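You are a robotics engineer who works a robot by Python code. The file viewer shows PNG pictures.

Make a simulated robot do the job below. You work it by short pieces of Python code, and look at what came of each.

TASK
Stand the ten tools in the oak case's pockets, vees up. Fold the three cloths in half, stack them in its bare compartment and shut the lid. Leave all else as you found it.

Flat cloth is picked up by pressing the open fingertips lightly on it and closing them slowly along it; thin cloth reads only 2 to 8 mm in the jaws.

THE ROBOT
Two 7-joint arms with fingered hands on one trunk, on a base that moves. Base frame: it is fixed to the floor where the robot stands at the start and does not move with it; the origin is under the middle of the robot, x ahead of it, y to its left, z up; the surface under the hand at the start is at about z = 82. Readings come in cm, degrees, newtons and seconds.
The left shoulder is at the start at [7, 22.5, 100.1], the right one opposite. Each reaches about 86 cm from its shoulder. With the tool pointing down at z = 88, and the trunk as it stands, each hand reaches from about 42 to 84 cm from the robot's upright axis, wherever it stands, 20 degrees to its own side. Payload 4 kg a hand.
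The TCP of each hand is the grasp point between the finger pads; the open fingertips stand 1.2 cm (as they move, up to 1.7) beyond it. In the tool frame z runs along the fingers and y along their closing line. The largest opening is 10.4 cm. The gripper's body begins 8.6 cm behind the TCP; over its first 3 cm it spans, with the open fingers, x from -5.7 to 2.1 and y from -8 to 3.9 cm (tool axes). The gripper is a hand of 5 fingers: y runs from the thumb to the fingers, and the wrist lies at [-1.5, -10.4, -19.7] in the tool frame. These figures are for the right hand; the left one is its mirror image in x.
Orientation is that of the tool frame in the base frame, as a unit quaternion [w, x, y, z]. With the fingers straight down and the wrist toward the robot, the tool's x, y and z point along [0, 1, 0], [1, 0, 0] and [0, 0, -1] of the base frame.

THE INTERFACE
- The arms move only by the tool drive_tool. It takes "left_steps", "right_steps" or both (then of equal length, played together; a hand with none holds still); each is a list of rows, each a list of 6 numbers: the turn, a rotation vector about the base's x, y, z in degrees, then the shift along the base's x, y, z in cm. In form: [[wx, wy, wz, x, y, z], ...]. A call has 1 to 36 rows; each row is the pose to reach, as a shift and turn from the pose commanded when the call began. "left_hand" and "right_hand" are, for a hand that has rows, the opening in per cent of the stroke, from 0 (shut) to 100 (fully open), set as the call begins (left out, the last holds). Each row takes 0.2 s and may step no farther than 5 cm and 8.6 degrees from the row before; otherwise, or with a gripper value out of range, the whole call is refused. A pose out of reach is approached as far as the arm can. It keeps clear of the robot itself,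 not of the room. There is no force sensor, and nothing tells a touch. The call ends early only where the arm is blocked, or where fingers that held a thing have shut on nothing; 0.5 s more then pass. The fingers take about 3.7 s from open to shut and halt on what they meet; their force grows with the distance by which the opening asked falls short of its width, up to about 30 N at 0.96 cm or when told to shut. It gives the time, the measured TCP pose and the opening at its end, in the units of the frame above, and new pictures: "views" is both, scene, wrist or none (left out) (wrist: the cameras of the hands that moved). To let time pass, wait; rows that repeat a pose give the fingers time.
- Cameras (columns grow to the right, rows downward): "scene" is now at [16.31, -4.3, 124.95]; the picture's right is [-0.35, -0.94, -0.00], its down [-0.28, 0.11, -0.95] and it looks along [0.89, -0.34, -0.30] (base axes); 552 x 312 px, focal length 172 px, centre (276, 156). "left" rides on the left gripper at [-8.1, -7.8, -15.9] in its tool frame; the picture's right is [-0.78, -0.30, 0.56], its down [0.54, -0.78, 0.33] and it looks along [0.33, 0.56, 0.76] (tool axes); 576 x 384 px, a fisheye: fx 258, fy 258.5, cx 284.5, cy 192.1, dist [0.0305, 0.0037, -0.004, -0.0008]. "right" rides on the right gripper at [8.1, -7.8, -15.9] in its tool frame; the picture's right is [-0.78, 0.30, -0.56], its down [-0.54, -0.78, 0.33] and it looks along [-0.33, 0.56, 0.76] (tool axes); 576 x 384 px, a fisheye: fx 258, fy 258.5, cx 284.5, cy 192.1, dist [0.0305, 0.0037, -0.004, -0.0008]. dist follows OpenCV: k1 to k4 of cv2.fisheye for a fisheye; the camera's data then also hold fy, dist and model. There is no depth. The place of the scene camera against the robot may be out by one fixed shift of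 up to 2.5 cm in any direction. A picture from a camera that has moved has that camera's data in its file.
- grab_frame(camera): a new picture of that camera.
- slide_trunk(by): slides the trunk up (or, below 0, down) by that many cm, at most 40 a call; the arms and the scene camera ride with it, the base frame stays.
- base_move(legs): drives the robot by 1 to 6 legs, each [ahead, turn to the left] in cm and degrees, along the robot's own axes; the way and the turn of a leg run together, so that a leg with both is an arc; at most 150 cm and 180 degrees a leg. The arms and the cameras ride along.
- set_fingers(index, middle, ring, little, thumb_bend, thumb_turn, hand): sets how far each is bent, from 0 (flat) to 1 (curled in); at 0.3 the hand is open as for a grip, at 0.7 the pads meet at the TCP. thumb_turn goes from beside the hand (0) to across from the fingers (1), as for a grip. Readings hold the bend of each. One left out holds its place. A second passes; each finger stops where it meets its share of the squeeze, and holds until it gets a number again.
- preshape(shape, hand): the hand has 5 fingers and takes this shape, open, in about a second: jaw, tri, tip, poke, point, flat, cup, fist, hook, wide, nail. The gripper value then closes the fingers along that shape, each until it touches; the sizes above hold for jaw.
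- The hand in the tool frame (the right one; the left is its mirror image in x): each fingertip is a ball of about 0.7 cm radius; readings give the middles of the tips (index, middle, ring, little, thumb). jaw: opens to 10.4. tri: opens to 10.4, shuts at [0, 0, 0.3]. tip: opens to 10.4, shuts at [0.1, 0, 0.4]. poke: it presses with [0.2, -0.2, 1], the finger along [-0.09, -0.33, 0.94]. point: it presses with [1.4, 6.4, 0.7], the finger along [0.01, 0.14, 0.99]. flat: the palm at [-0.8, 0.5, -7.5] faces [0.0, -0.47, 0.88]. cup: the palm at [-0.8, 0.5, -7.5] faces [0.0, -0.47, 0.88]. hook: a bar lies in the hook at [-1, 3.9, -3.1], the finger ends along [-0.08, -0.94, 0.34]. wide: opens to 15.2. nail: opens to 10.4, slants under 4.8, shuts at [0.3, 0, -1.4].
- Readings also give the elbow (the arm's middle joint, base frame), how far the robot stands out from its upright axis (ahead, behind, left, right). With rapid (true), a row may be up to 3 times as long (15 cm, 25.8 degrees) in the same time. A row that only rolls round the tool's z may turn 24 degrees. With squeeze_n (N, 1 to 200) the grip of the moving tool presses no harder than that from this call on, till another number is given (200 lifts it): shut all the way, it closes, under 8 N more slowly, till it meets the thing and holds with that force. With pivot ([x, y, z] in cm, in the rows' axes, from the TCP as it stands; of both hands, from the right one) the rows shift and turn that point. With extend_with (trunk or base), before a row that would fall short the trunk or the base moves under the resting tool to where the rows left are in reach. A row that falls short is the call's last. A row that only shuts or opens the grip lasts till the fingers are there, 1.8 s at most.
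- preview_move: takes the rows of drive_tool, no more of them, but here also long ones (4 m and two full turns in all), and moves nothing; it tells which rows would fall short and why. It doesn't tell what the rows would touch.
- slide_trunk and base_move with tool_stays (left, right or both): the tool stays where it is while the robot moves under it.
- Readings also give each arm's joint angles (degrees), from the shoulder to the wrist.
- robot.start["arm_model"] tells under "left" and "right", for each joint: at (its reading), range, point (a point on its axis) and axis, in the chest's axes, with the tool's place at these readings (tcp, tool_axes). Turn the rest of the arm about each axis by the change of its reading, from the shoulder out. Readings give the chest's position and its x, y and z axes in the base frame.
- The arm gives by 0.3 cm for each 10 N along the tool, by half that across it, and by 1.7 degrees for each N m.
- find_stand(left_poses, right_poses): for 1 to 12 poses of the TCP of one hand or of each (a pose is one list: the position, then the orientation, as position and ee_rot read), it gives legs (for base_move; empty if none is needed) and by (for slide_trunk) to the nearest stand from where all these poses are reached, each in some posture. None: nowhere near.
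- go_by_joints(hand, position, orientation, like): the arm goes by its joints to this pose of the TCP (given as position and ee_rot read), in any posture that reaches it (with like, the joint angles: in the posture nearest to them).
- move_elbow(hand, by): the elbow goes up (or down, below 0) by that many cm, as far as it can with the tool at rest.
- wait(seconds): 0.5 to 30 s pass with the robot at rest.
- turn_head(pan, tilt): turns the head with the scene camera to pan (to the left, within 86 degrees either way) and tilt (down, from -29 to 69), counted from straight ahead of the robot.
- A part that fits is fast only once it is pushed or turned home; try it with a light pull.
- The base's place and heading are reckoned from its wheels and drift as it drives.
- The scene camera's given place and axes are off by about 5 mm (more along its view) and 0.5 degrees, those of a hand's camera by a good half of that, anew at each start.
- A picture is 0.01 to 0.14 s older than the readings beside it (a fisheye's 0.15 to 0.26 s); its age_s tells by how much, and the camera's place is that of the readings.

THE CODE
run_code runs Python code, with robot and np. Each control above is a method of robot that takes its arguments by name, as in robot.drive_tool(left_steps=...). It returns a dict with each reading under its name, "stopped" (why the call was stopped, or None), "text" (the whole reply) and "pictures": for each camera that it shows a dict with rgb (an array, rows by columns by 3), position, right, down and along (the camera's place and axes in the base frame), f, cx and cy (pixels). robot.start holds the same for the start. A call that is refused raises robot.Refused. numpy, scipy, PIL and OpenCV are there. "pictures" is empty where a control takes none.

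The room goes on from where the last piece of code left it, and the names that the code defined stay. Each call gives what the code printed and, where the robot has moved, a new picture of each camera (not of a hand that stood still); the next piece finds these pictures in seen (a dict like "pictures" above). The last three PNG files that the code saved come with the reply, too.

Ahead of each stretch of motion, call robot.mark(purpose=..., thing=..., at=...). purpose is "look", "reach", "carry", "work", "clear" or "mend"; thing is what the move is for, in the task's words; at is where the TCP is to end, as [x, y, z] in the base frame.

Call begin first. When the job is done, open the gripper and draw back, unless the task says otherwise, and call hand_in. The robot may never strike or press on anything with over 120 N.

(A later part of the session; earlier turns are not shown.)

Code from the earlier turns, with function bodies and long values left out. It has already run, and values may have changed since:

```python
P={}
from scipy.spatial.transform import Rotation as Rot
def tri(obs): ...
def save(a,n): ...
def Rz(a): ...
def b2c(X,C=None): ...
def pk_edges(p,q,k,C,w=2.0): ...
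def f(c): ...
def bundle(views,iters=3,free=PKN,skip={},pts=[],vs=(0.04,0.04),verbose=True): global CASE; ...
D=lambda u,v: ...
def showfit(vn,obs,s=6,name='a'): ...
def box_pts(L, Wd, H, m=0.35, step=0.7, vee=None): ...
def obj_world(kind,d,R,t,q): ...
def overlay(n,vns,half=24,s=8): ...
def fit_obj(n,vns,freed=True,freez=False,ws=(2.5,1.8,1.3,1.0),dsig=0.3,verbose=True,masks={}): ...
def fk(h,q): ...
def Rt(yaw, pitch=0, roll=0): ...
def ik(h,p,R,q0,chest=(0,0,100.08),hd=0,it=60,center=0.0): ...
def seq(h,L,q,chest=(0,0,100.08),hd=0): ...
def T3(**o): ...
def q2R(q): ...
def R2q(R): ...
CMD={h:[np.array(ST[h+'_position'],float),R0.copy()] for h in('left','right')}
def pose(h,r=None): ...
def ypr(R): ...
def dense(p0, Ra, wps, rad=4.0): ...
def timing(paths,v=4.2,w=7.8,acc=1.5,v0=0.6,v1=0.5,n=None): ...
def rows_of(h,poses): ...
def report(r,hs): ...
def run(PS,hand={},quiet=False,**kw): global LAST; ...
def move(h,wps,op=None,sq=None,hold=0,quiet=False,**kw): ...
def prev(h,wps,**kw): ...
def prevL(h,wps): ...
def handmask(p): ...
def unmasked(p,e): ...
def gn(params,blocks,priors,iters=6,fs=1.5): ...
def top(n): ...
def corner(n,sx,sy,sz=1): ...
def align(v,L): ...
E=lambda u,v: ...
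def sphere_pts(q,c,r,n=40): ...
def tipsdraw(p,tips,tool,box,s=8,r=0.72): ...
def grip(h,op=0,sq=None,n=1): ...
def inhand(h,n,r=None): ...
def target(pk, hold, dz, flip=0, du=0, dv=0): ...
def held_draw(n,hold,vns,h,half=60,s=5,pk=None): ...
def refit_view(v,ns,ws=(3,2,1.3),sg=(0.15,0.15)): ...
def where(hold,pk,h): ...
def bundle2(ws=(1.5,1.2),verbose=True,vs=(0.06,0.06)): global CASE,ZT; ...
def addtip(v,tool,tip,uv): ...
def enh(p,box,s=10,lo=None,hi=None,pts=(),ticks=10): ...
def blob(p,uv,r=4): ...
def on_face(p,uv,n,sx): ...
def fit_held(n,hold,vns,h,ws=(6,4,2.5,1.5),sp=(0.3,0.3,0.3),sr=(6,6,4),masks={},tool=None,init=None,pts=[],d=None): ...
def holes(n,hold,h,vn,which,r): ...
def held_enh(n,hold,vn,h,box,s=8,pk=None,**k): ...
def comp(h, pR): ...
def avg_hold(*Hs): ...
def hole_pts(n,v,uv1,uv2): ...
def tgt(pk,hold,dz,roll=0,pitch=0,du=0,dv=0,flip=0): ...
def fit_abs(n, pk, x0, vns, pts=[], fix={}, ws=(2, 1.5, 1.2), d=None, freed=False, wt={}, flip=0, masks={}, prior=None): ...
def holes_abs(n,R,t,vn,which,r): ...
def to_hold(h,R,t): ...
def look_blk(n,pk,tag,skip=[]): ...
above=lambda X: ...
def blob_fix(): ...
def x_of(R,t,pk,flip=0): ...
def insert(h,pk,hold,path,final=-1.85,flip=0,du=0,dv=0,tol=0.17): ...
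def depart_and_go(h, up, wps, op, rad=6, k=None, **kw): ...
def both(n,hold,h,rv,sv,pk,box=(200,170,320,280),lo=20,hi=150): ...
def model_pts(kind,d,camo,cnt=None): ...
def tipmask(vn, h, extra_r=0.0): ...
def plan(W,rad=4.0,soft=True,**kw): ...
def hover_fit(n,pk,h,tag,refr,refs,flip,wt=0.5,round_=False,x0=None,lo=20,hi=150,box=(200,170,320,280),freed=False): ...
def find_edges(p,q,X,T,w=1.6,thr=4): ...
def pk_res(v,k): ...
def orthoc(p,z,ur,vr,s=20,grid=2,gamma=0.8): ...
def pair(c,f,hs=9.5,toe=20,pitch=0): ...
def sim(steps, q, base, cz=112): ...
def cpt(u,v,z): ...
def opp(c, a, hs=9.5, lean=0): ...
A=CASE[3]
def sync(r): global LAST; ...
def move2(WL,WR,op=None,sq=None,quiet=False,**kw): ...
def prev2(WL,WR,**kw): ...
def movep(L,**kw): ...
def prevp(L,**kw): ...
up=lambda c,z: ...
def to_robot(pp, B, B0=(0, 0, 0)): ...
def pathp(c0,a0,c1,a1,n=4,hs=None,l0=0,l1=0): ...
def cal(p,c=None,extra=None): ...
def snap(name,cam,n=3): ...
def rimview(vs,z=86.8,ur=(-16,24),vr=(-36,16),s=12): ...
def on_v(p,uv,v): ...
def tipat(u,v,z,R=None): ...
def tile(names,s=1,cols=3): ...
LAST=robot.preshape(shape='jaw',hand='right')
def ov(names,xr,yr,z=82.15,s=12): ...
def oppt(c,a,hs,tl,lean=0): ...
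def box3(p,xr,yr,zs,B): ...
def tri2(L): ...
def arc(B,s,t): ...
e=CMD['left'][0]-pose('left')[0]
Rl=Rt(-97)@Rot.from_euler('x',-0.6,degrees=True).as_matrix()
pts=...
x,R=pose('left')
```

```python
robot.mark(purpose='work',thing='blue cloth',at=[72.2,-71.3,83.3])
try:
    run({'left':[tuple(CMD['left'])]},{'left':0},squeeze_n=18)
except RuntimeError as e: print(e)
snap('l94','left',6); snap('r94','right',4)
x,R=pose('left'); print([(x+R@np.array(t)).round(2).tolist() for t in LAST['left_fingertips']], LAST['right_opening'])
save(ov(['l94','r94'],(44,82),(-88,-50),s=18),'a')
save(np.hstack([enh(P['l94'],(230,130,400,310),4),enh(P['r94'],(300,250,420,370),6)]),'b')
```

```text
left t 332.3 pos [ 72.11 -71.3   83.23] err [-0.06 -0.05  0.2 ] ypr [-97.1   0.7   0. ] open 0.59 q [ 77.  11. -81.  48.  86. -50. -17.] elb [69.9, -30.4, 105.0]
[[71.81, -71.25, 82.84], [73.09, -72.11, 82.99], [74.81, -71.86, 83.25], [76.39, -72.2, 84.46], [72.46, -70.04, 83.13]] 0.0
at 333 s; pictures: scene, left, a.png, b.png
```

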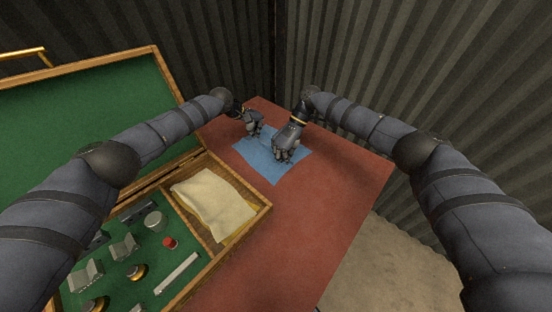

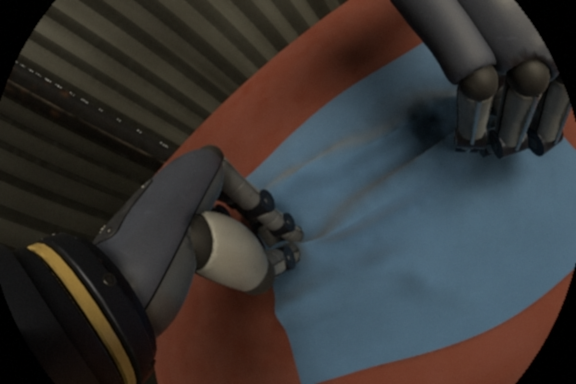

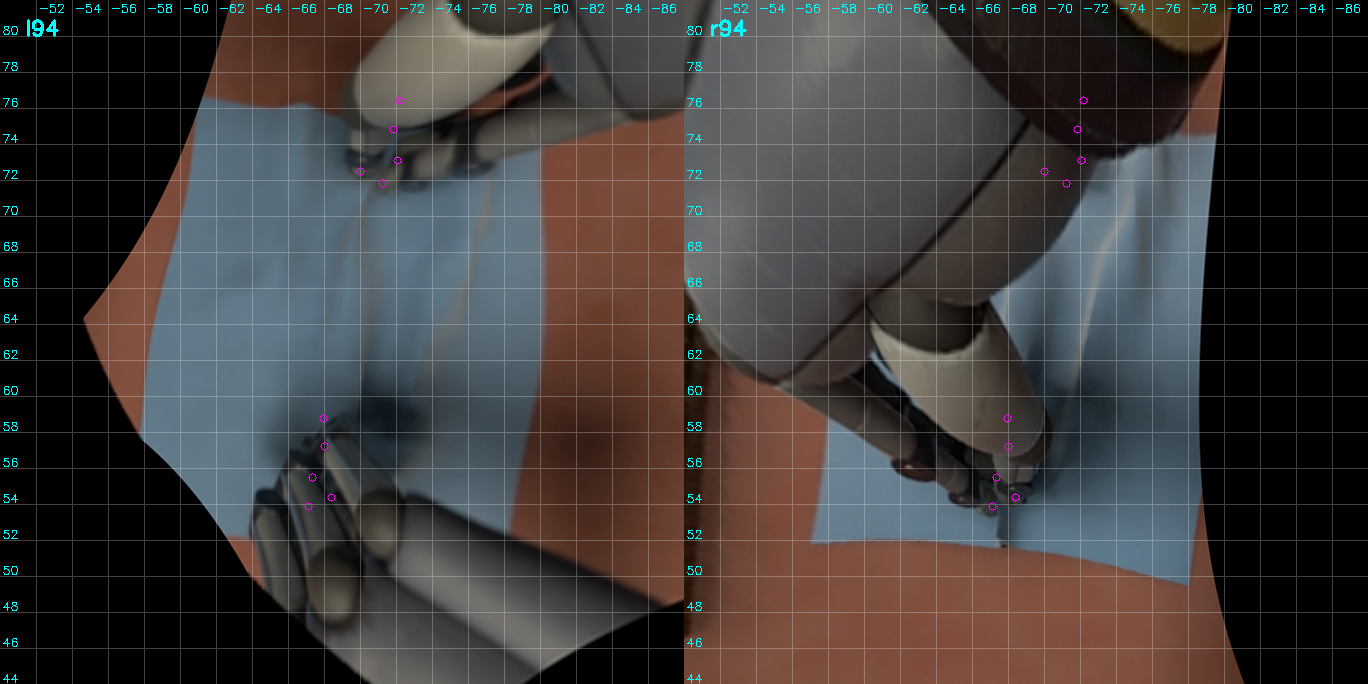

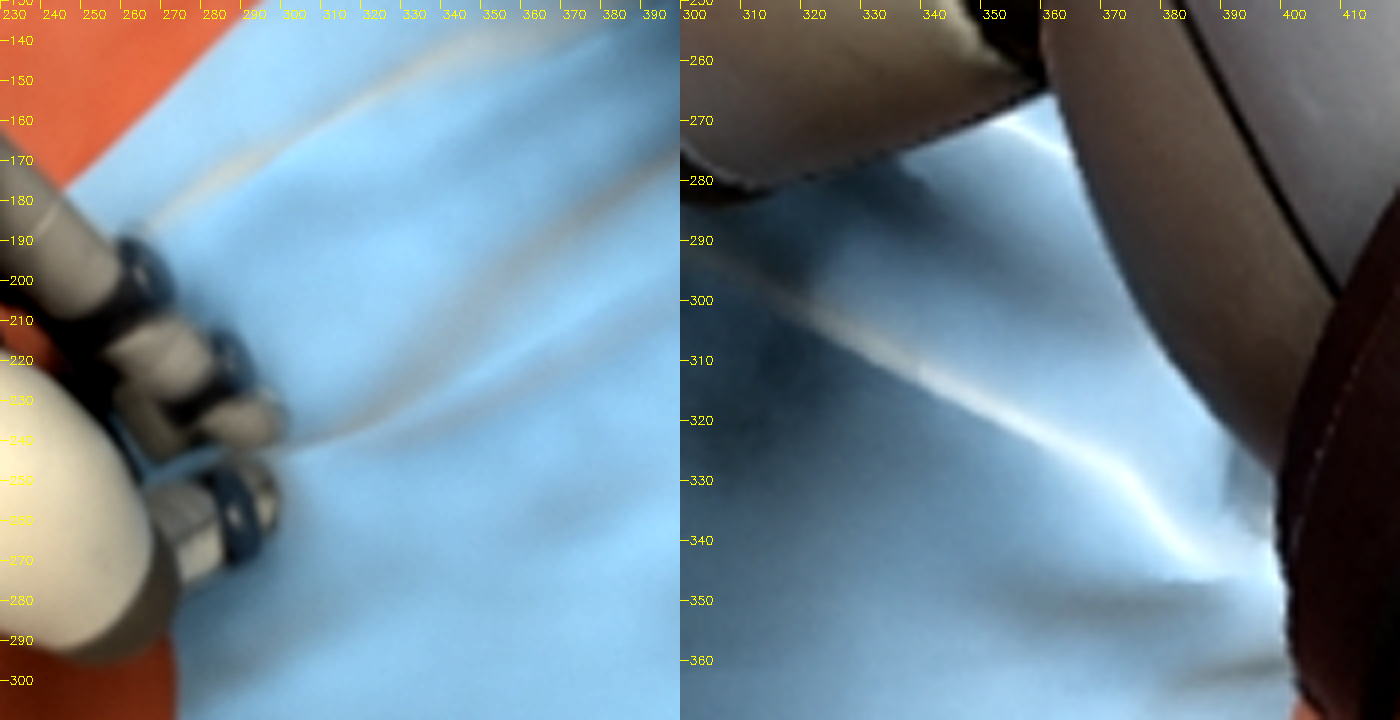

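```python
HS=9.05
robot.mark(purpose='carry',thing='blue cloth',at=cpt(4.3+HS,-16.5,86.6).round(1).tolist())
c0=(pose('left')[0]+pose('right')[0])/2; print(c0)
run({h:[(CMD[h][0]+[0,0,dz],CMD[h][1]) for dz in(0.4,1.0,2.0,3.2,4.2,4.6)] for h in('left','right')},{'left':0,'right':0},squeeze_n=20)
snap('l95','left',4); snap('r95','right',4); snap('s95','scene',4); P['s95']['extra']=P['s46']['extra']
save(ov(['s95','l95','r95'],(44,82),(-88,-50),s=16),'a')
```

```text
[ 63.275 -69.385  83.225]
left t 335.0 pos [ 72.1  -71.36  87.62] err [-0.07 -0.11 -0.01] ypr [-97.1   0.7   0. ] open 0.09 q [ 82.  12. -81.  51.  88. -53. -14.] elb [70.6, -30.2, 107.5]
right t 335.0 pos [ 54.51 -67.41  87.57] err [ 0.    0.01 -0.02] ypr [80.7  0.7 -0.1] open 0.0 q [ 78.  24. -77.  62. 114. -93. -89.] elb [24.1, -70.6, 106.2]
at 335 s; pictures: scene, right, left, a.png
```

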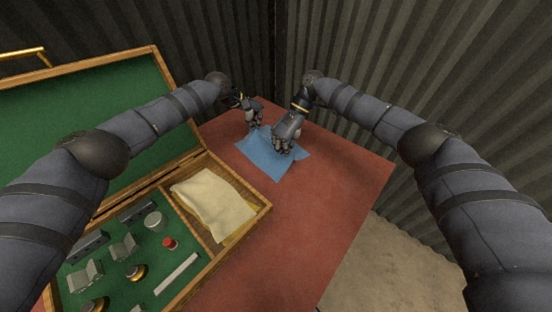

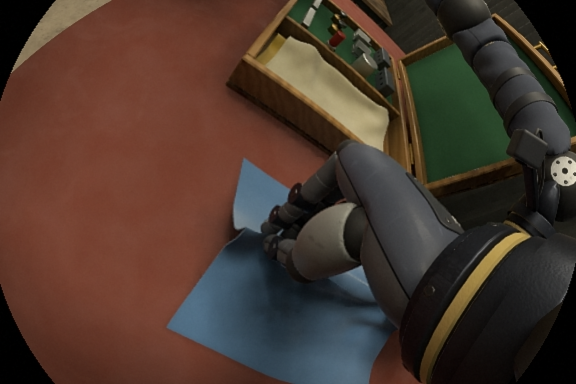

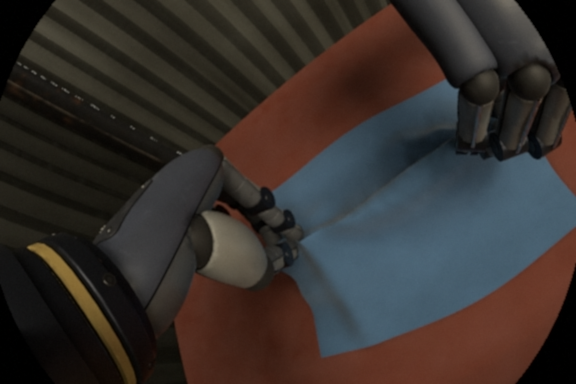

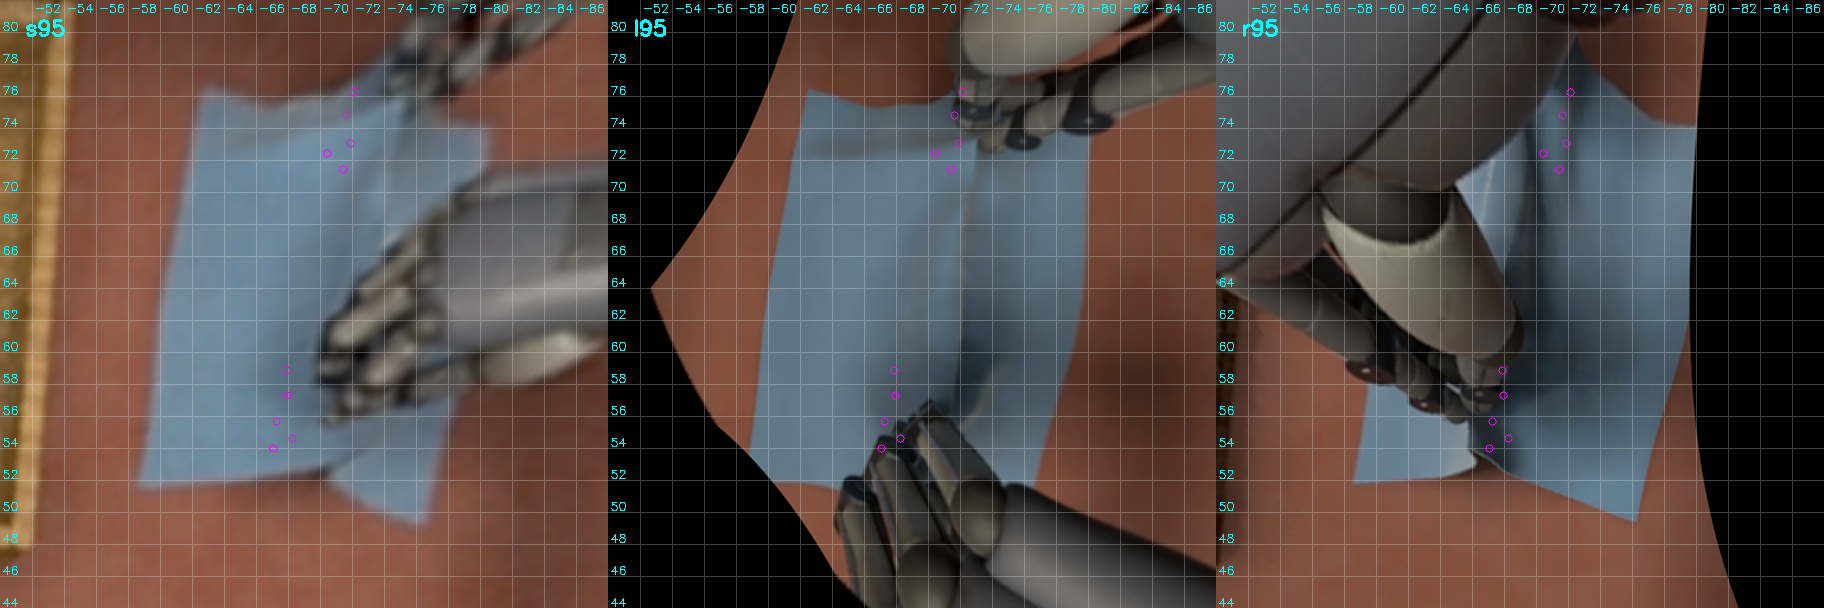

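```python
L=[opp((63.3,-69.3,93),-10.5,HS),opp((61.5,-68.8,98.5),-9.5,HS),opp((58.6,-68,100.3),-9,HS)]
L=[{h:(p[h][0],(Rt(-98.5) if h=='left' else Rt(81))) for h in p} for p in L]
prevp(L)
movep(L,v=2.4)
r=robot.base_move(legs=[[-8.5,8]]); sync(r); print(r['stopped'],r['robot x, y, heading'],pose('left')[0],pose('right')[0],r['left_elbow'])
print(b2c(pose('left')[0]),b2c(pose('right')[0]))
snap('s96','scene'); snap('l96','left',4); snap('r96','right',4)
P['s96']['extra']=P['s46']['extra']
save(rimview(['s96','l96','r96'],z=86.8,ur=(-16,22),vr=(-44,-8),s=16),'a')
```

```text
8 every row is in reach
left 
left t 337.5 pos [ 67.55 -69.44 100.28] err [ 0.01 -0.02 -0.02] ypr [-98.3   0.1   0. ] open 0.09 q [ 93.  15. -80.  64.  90. -64.  -2.] elb [71.9, -28.8, 113.9]
right t 337.5 pos [ 49.73 -66.63 100.23] err [ 0.07 -0.05 -0.07] ypr [81.1  0.2  0.1] open 0.0 q [  89.   32.  -74.   75.  123. -100.  -78.] elb [20.0, -72.5, 111.9]
None [17.35, -13.89, -39.2] [ 67.63 -57.1  100.12] [ 49.56 -56.78 100.18] [66.3, -16.2, 113.9]
[ 10.73044356 -35.99413621  15.20540536] [ -7.30539296 -37.14994806  15.26540536]
at 340 s; pictures: scene, right, left, a.png
```

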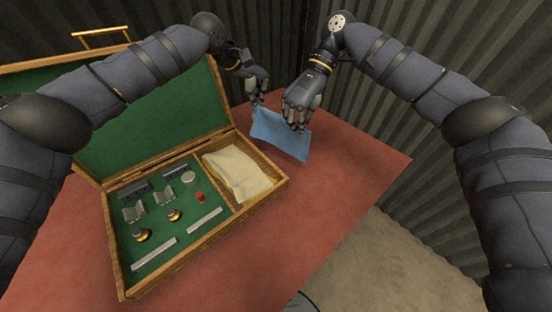

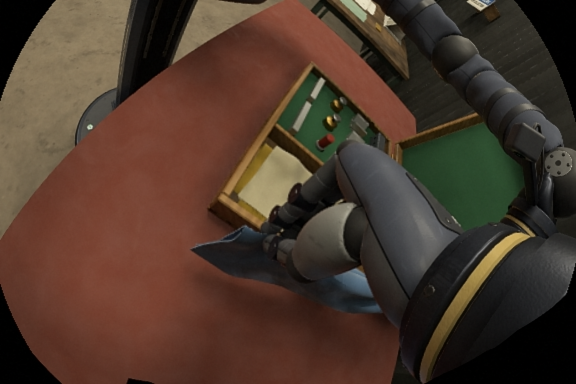

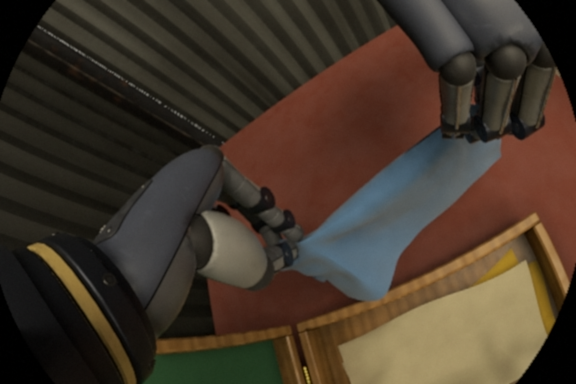

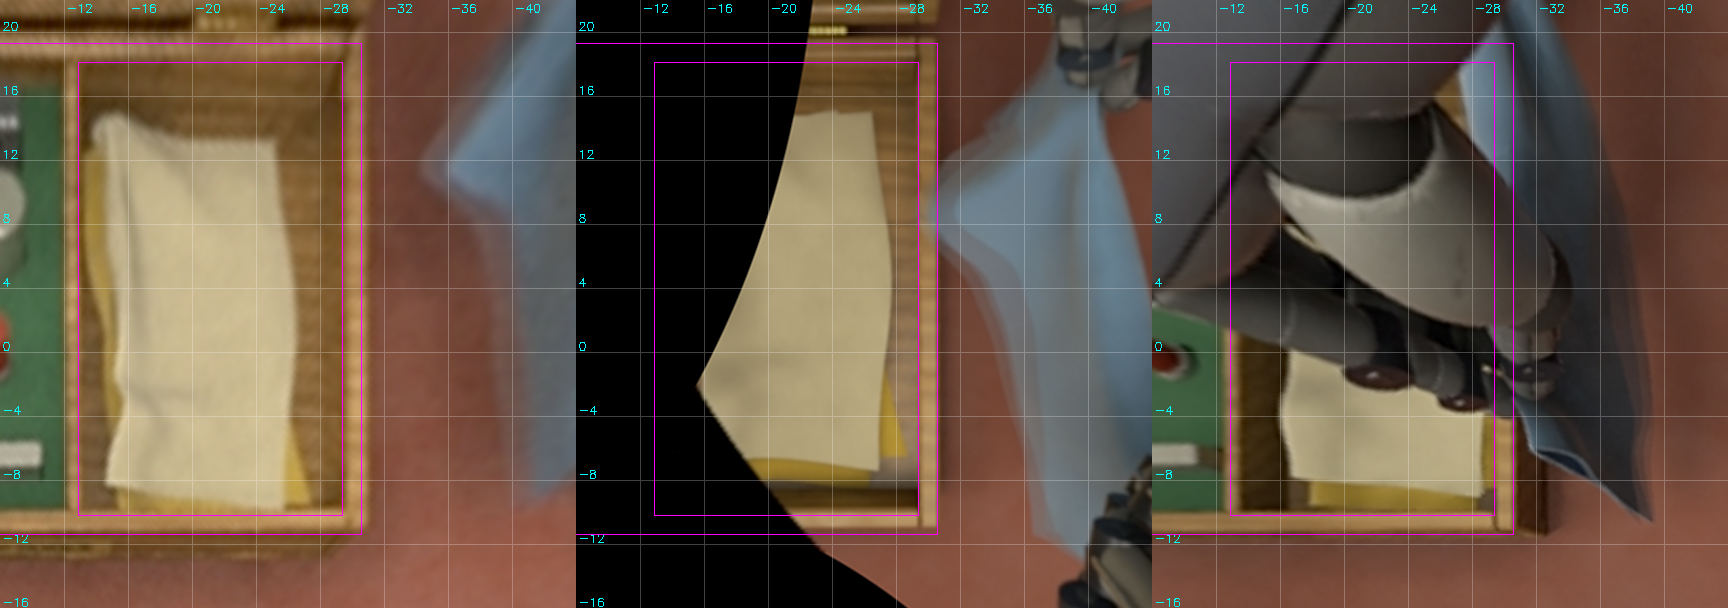

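```python
import time
time.sleep(1.5)
snap('s96','scene',6); snap('l96','left',4); snap('r96','right',4)
P['s96']['extra']=P['s46']['extra']
save(np.hstack([enh(P['l96'],(240,110,520,330),3),enh(P['r96'],(180,150,400,370),3)]),'a')
save(enh(P['s96'],(235,90,325,175),11),'b')
```

```text
at 343 s; pictures: a.png, b.png
```

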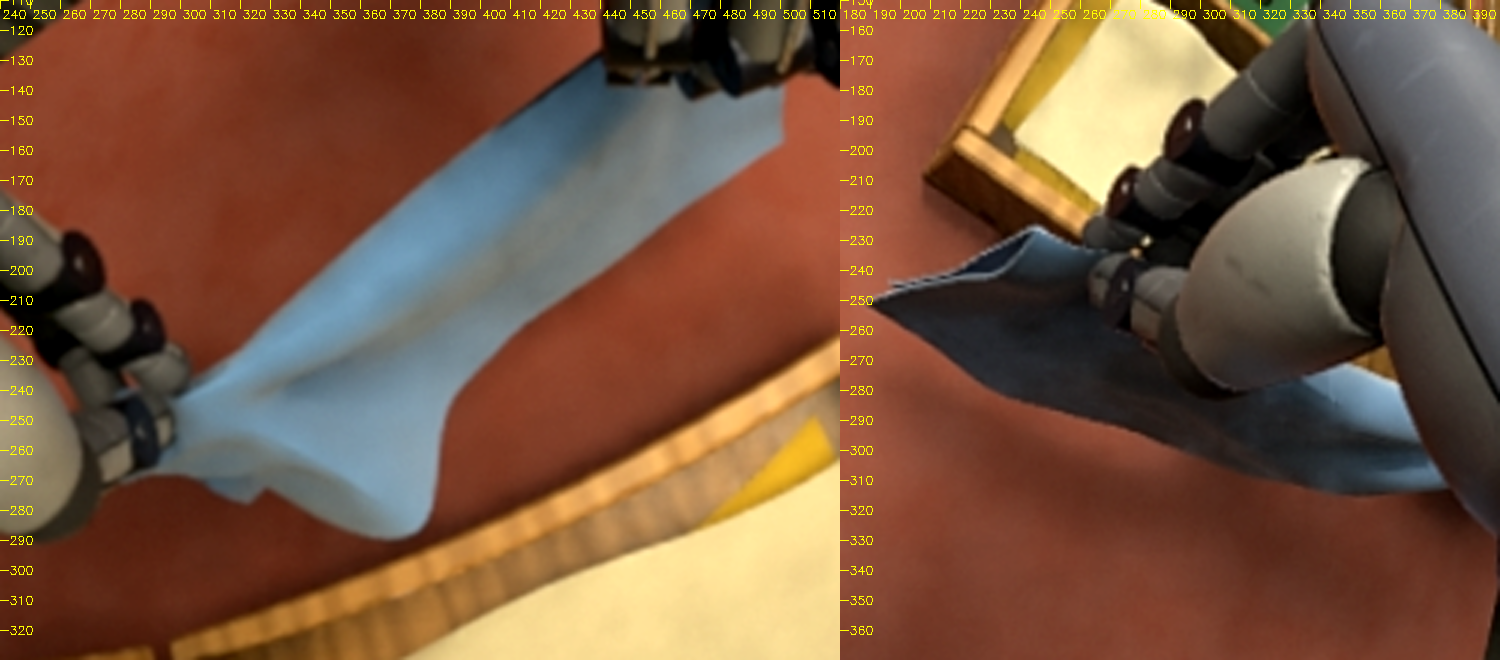

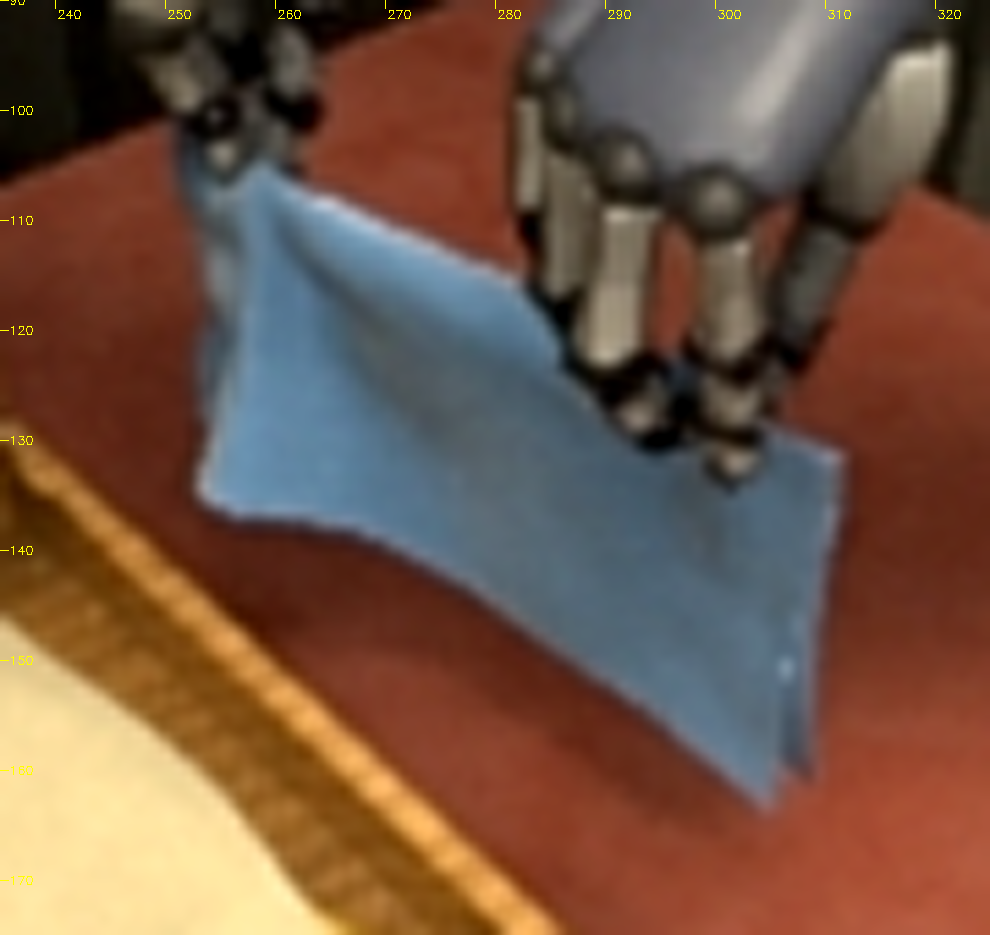

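```python
for nm,L_ in(('nearL',[('l96',(500,158)),('s96',(305,163.3)),('r96',(196,244))]),('nearR',[('s96',(308.5,160.5)),('r96',(191,251))]),('neartop',[('s96',(311.5,131.7)),('r96',(245,226))]),('flute',[('l96',(372,289)),('s96',(253.3,135.3))]),('farc',[('l96',(322,276)),('s96',(253.5,128))])):
    X,res=tri([(cal(P[n]),uv) for n,uv in L_]); print(nm,np.round([*b2c(X)[:2],X[2]],1),res)
print(b2c(pose('left')[0]),b2c(pose('right')[0]))
for h in('left','right'):
    x,R=pose(h); print(h,[np.round(b2c(x+R@np.array(t))[:2],1).tolist() for t in LAST[h+'_fingertips']])
```

```text
nearL [-10.5 -37.6  88.1] [array([-0. , -2.2]), array([-0.4,  0.6]), array([1.1, 0.6])]
nearR [-10.8 -38.8  89. ] [array([0.1, 0.1]), array([0.3, 0.1])]
neartop [-10.2 -38.3 100.6] [array([-0.1, -0.1]), array([-0.6, -0.1])]
flute [  7.9 -31.1  91.2] [array([ 0.1, -0.6]), array([-0.2,  0. ])]
farc [ 13.4 -34.7  89. ] [array([ 0.1, -0.3]), array([-0.1,  0. ])]
[ 10.73044356 -35.99413621  15.20540536] [ -7.30539296 -37.14994806  15.26540536]
left [[10.0, -36.2], [11.7, -36.3], [13.4, -35.8], [14.9, -36.0], [10.8, -35.0]]
right [[-7.9, -37.0], [-6.2, -36.8], [-4.5, -37.1], [-3.0, -36.7], [-7.2, -37.9]]
at 343 s; pictures: none, as the robot has not moved
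```

```python
W=[(3.4,-36.8,97,0),(4.1,-35.5,95.3,0),(4.1,-30,93.8,0),(4.1,-22.8,91.3,2)]
AL=A-1.5
def lp(u,v,z,l):
    p=opp(cpt(u,v,z),AL,HS,l); q=opp(cpt(u,v,z),A,HS,l); return {h:(p[h][0],q[h][1]) for h in p}
L=[lp(*w) for w in W]
prevp(L)
PS=plan({h:[p[h] for p in L] for h in('left','right')},v=1.7,rad=1.5)
print([np.round([*b2c(p[0])[:2],p[0][2]],1).tolist() for p in PS['left']])
run(PS)
snap('s97','scene'); snap('l97','left',4); snap('r97','right',4)
P['s97']['extra']=P['s46']['extra']
save(rimview(['s97','l97','r97'],z=86.8,ur=(-14,22),vr=(-36,-8),s=18),'a')
```

```text
9 every row is in reach
left 
[[11.3, -36.3, 99.1], [12.1, -36.8, 97.7], [12.7, -36.5, 96.3], [13.1, -35.3, 95.2], [13.1, -33.7, 94.7], [13.1, -32.1, 94.3], [13.1, -30.5, 93.8], [13.1, -28.9, 93.3], [13.1, -27.3, 92.8], [13.1, -25.7, 92.2], [13.1, -24.2, 91.7], [13.1, -23.4, 91.4], [13.1, -23.1, 91.3], [13.1, -23.0, 91.3]]
left t 345.9 pos [ 71.01 -44.22  91.45] err [-0.09  0.16  0.15] ypr [-94.8   1.8  -0.2] open 0.09 q [ 81.  40. -79.  88.  89. -57.  -9.] elb [69.8, -2.6, 108.1]
right t 345.9 pos [ 53.05 -42.24  91.43] err [-0.05  0.19  0.13] ypr [85.5 -1.8 -0.2] open 0.0 q [ 82.  23. -79.  90. 112. -79. -60.] elb [25.2, -64.1, 107.6]
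at 346 s; pictures: scene, right, left, a.png
```

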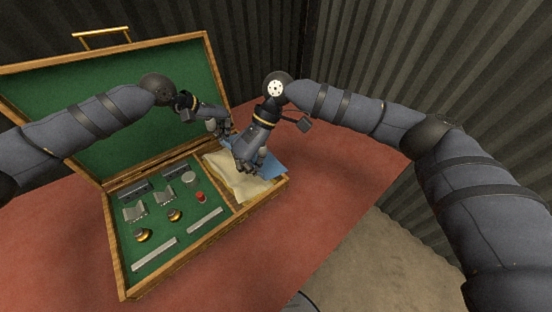

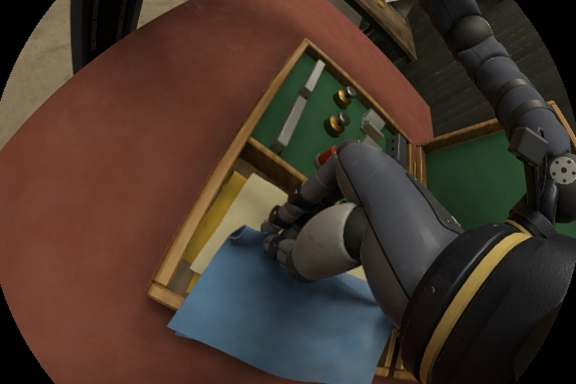

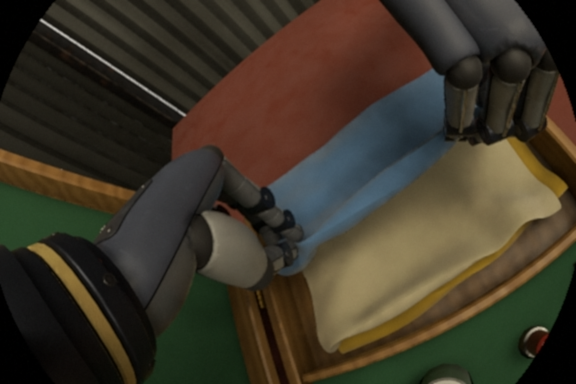

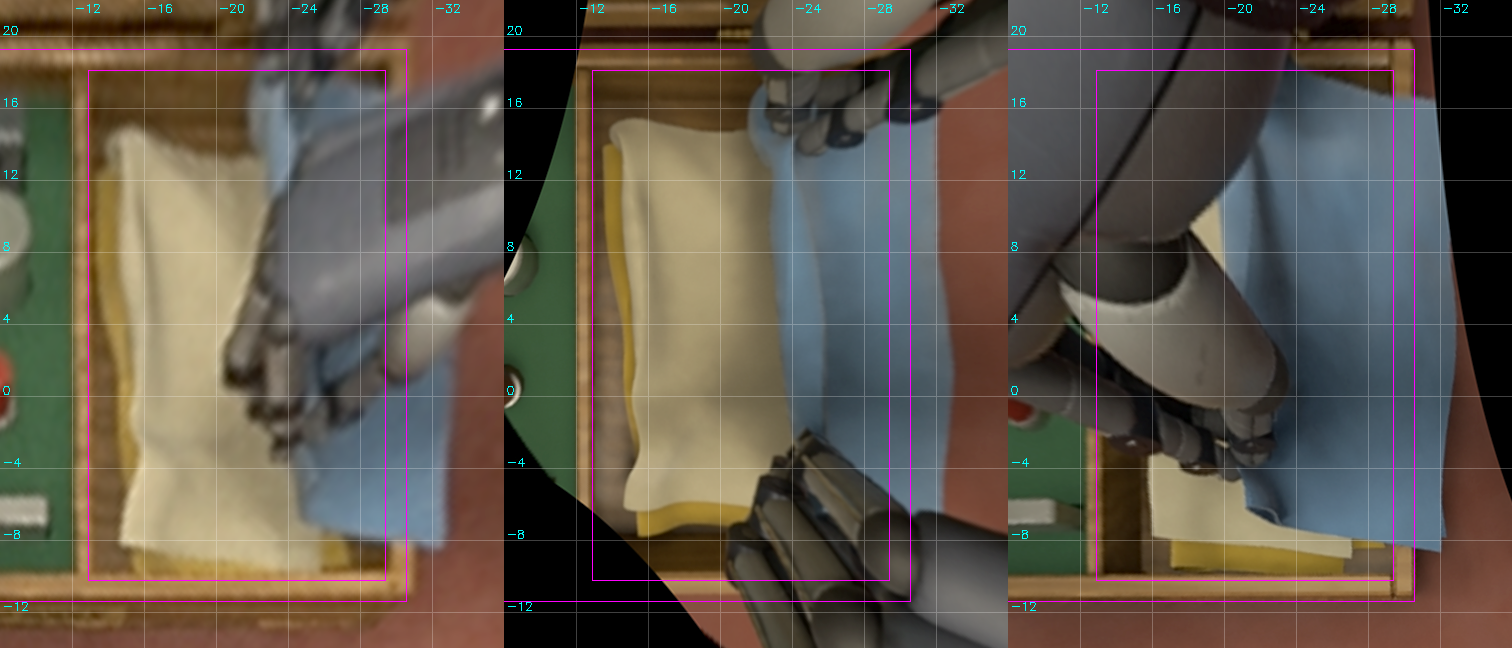

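```python
L=[lp(4.1,-19,89.3,5),lp(4.1,-15.9,87.4,9)]
movep(L,v=1.4,rad=1.5)
snap('s98','scene'); snap('l98','left',4); snap('r98','right',4)
P['s98']['extra']=P['s46']['extra']
save(rimview(['s98','l98','r98'],z=84.5,ur=(-14,22),vr=(-36,-8),s=18),'a')
save(np.hstack([enh(P['r98'],(150,170,420,384),3),enh(P['l98'],(240,80,520,294),3)]),'b')
```

```text
left t 348.2 pos [ 71.51 -37.33  87.56] err [-0.15  0.18  0.16] ypr [-94.6   8.8  -0.1] open 0.09 q [ 73.  55. -78. 100.  91. -45. -16.] elb [68.7, 6.5, 105.89]
right t 348.2 pos [ 53.57 -35.39  87.46] err [-0.09  0.17  0.06] ypr [85.5 -9.1 -0.2] open 0.0 q [ 82.  15. -86.  94. 103. -73. -48.] elb [29.4, -61.1, 107.4]
at 348 s; pictures: scene, right, left, a.png, b.png
```

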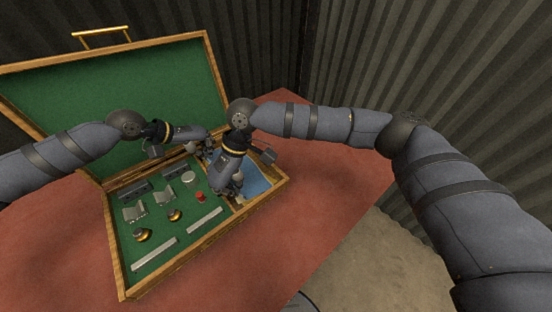

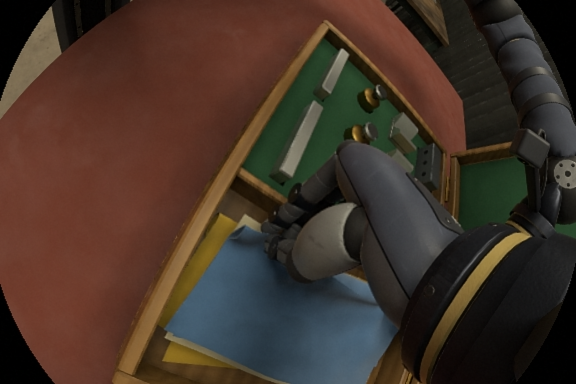

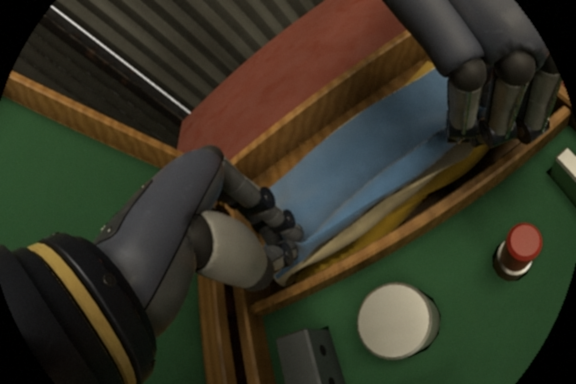

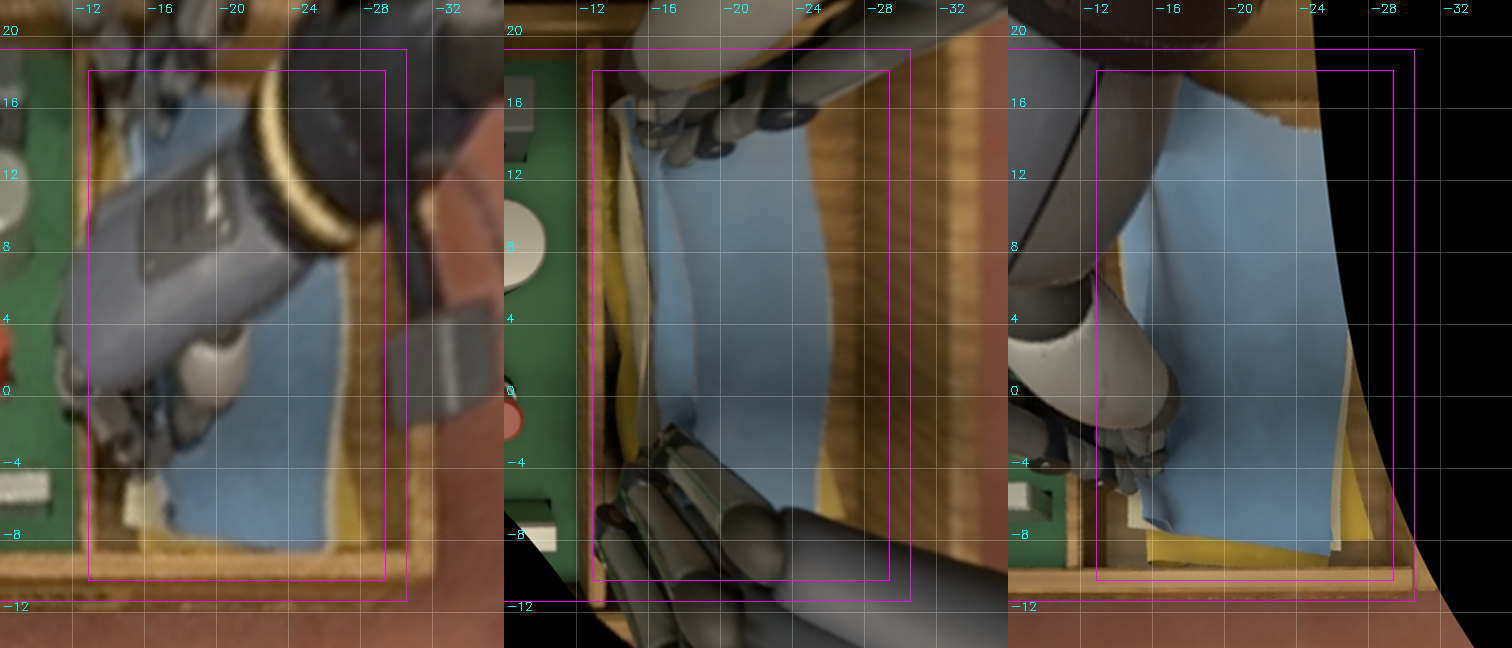

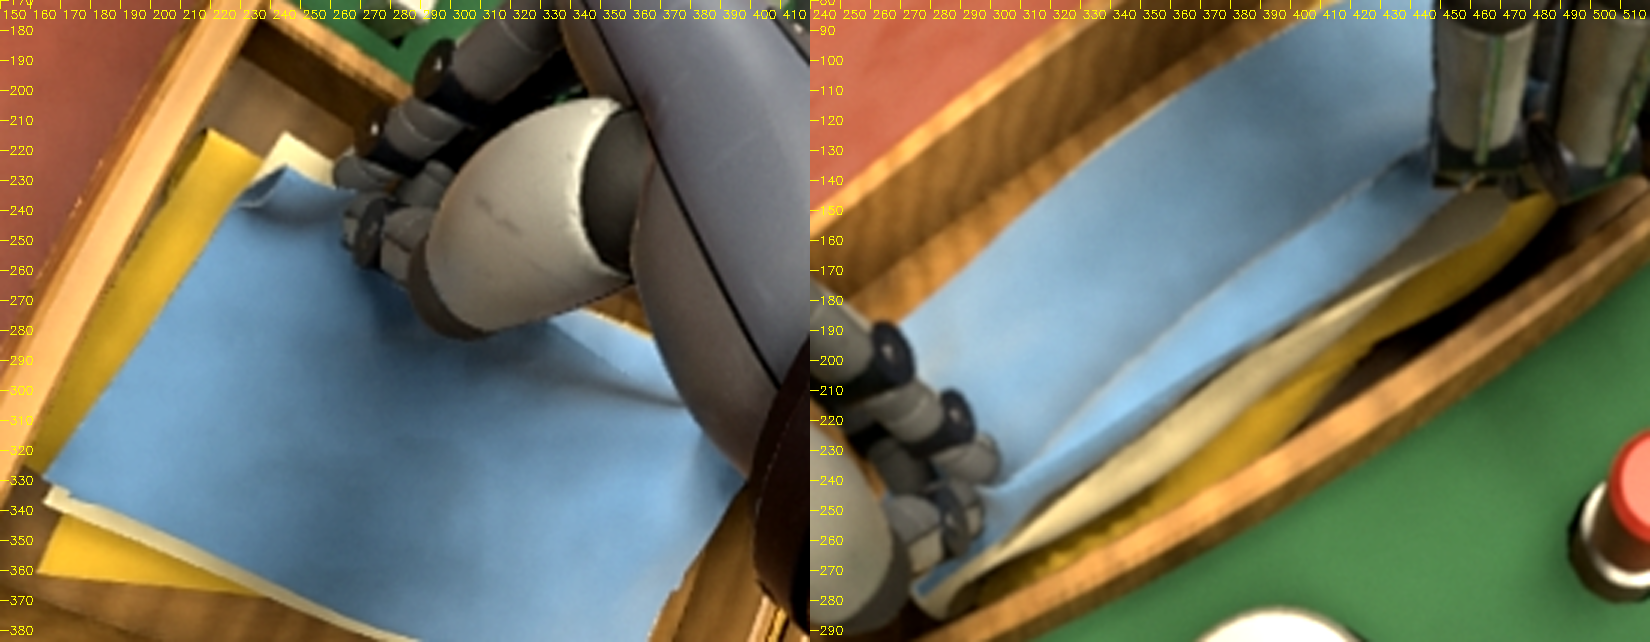

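```python
robot.mark(purpose='clear',thing='blue cloth',at=cpt(10,-17,98).round(1).tolist())
W=[(4.1,-15.9,87.4,9),(4.1,-15.9,87.45,10),(4.1,-15.8,87.6,12),(4.1,-15.6,87.9,14),(4.1,-15.3,88.3,15),(4.1,-14.8,88.9,15),(4.05,-14.1,89.6,14),(3.9,-13.5,90.7,12),(3.6,-13.2,92.3,8),(2.9,-13.6,94.5,4),(1.8,-15,96.8,1),(1.0,-16.6,97.9,0),(0.8,-17,98,0)]
L=[lp(*w) for w in W]
run({h:[p[h] for p in L] for h in('left','right')},{'left':22,'right':22})
snap('s99','scene',6); snap('l99','left',6); snap('r99','right',6)
P['s99']['extra']=P['s46']['extra']
save(rimview(['s99','l99','r99'],z=84.5,ur=(-14,22),vr=(-36,-8),s=18),'a')
save(np.hstack([enh(P['r99'],(150,200,390,384),4),enh(P['l99'],(280,100,520,330),4)[:736]]),'b')
```

```text
left t 351.8 pos [ 68.26 -38.13  98.14] err [-0.02  0.2   0.14] ypr [-94.5   0.1   0. ] open 2.35 q [ 87.  49. -75. 102.  92. -66.  -2.] elb [69.8, 2.5, 111.1]
right t 351.8 pos [ 50.2  -36.18  98.12] err [-0.09  0.2   0.12] ypr [85.4  0.1  0. ] open 2.32 q [ 86.  22. -75. 100. 116. -78. -47.] elb [26.0, -63.9, 110.4]
at 352 s; pictures: scene, right, left, a.png, b.png
```

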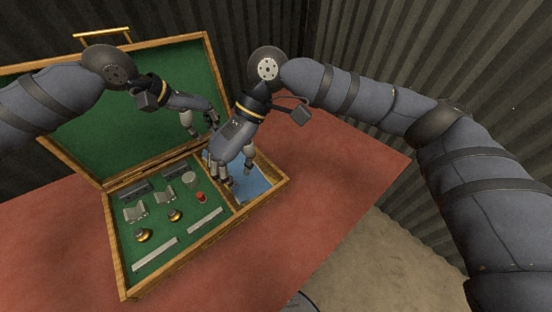

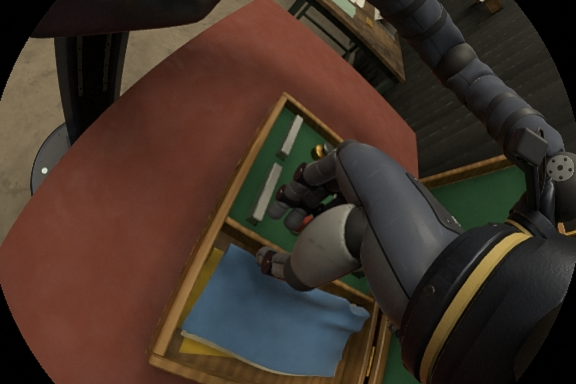

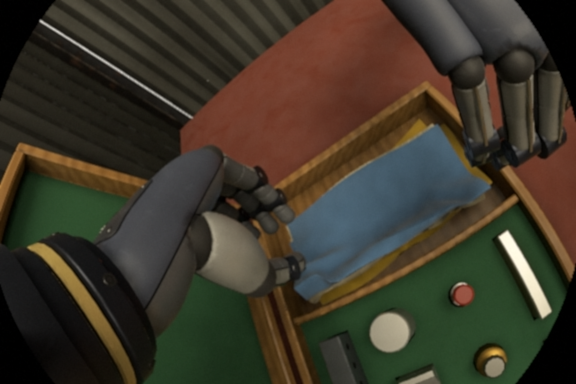

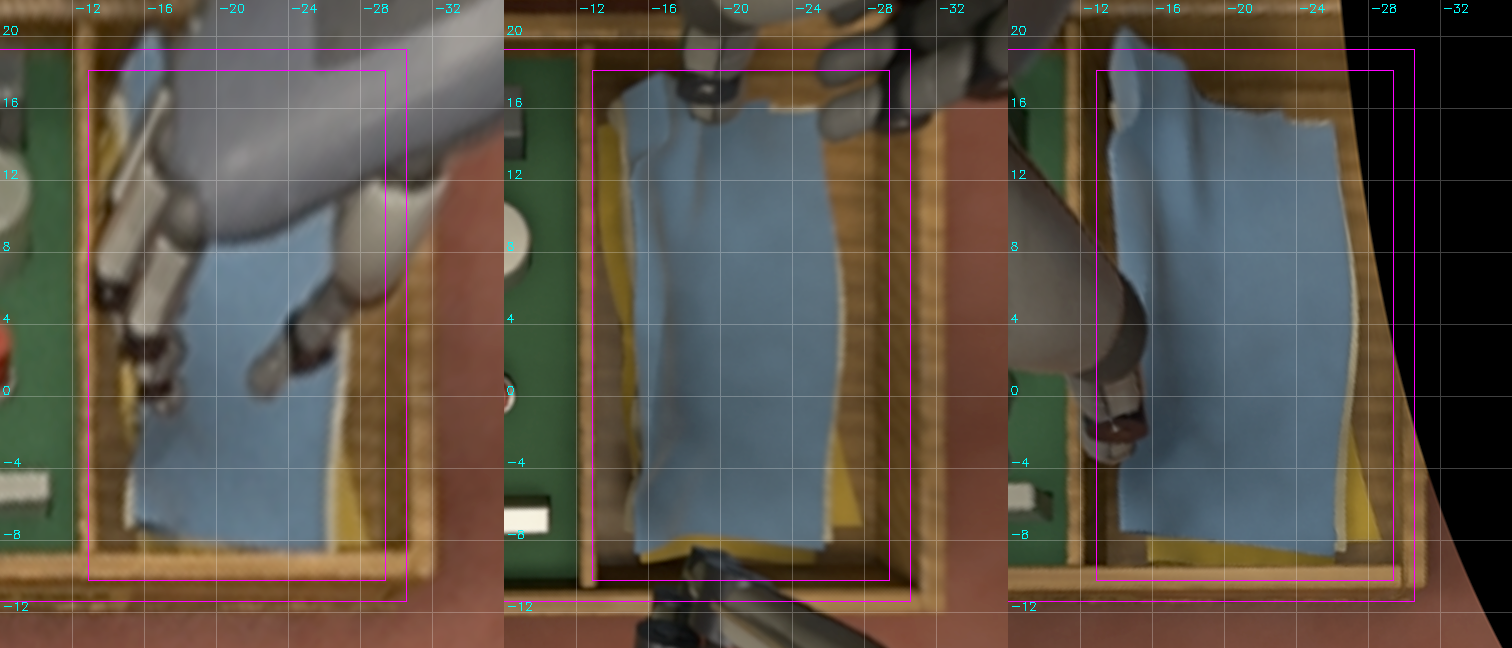

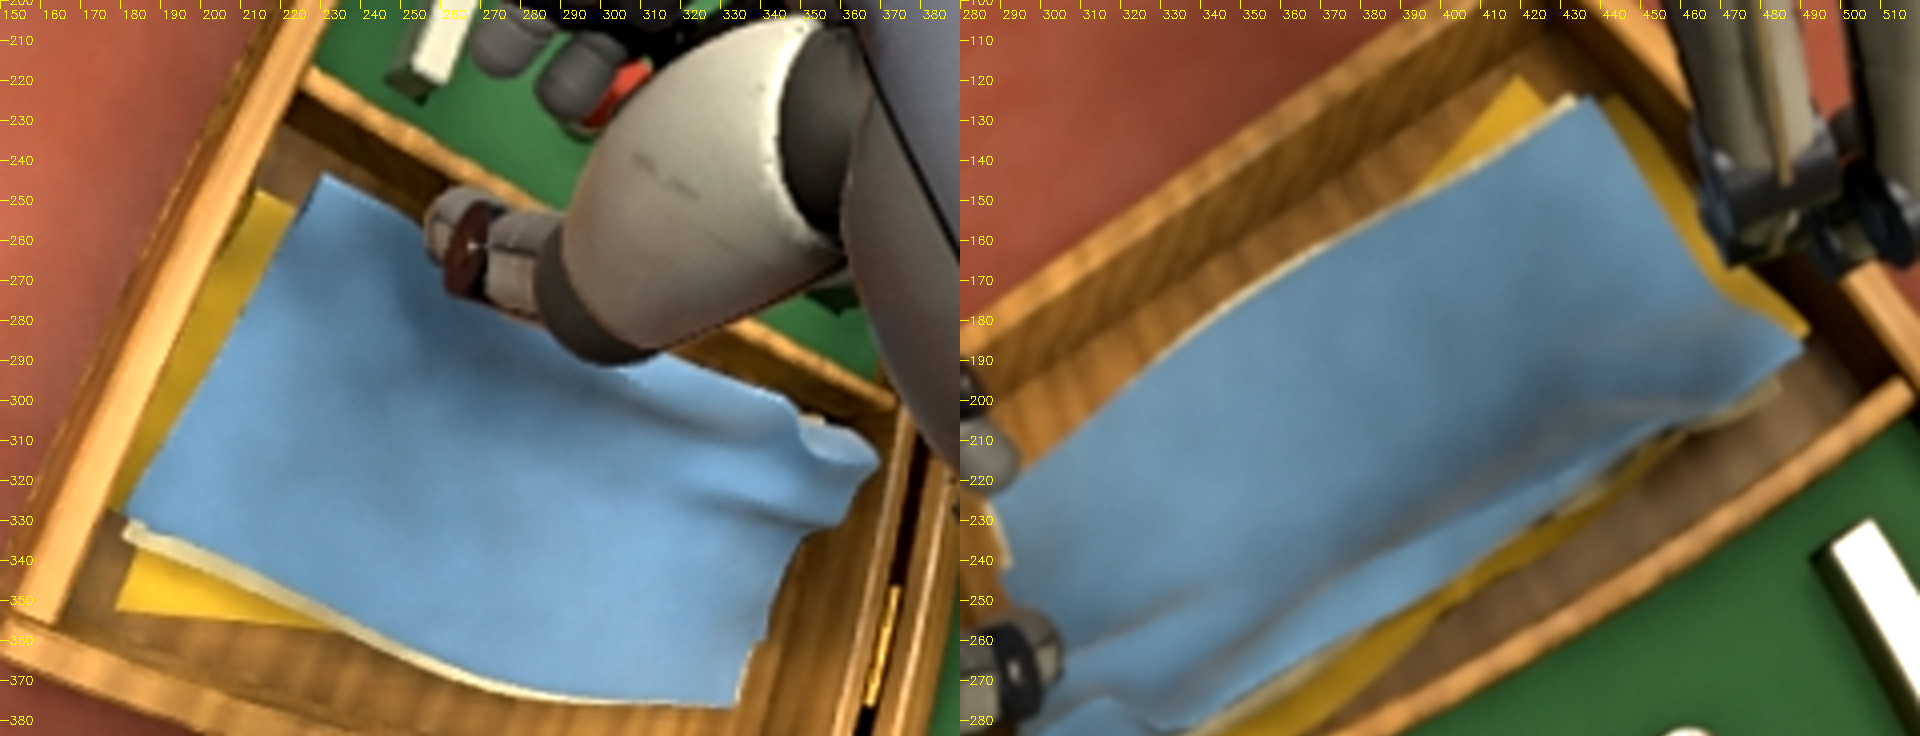

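```python
save(np.hstack([enh(P['r99'],(320,280,400,360),9),enh(P['l99'],(275,240,355,320),9)]),'a')
save(enh(P['s99'],(190,125,260,185),12),'b')
for nm,L_ in(('tip',[('r99',(370,315)),('l99',(294,284))]),('tip_s',[('r99',(370,315)),('s99',(205,149))]),('nearfold',[('r99',(231,243)),('l99',(491,186))]),('nearR',[('r99',(182,327)),('l99',(437,124))])):
    X,res=tri([(cal(P[n]),uv) for n,uv in L_]); print(nm,np.round([*b2c(X)[:2],X[2]],1),res)
```

```text
tip [ 15.3 -15.9  88.8] [array([0.6, 0.7]), array([1.2, 0.5])]
tip_s [ 14.6 -16.   89.3] [array([0.1, 0. ]), array([0., 0.])]
nearfold [ -8.1 -15.   86.6] [array([0., 0.]), array([0., 0.])]
nearR [ -8.7 -26.   84.1] [array([0.1, 0.3]), array([0.3, 0.1])]
at 352 s; pictures: a.png, b.png
```

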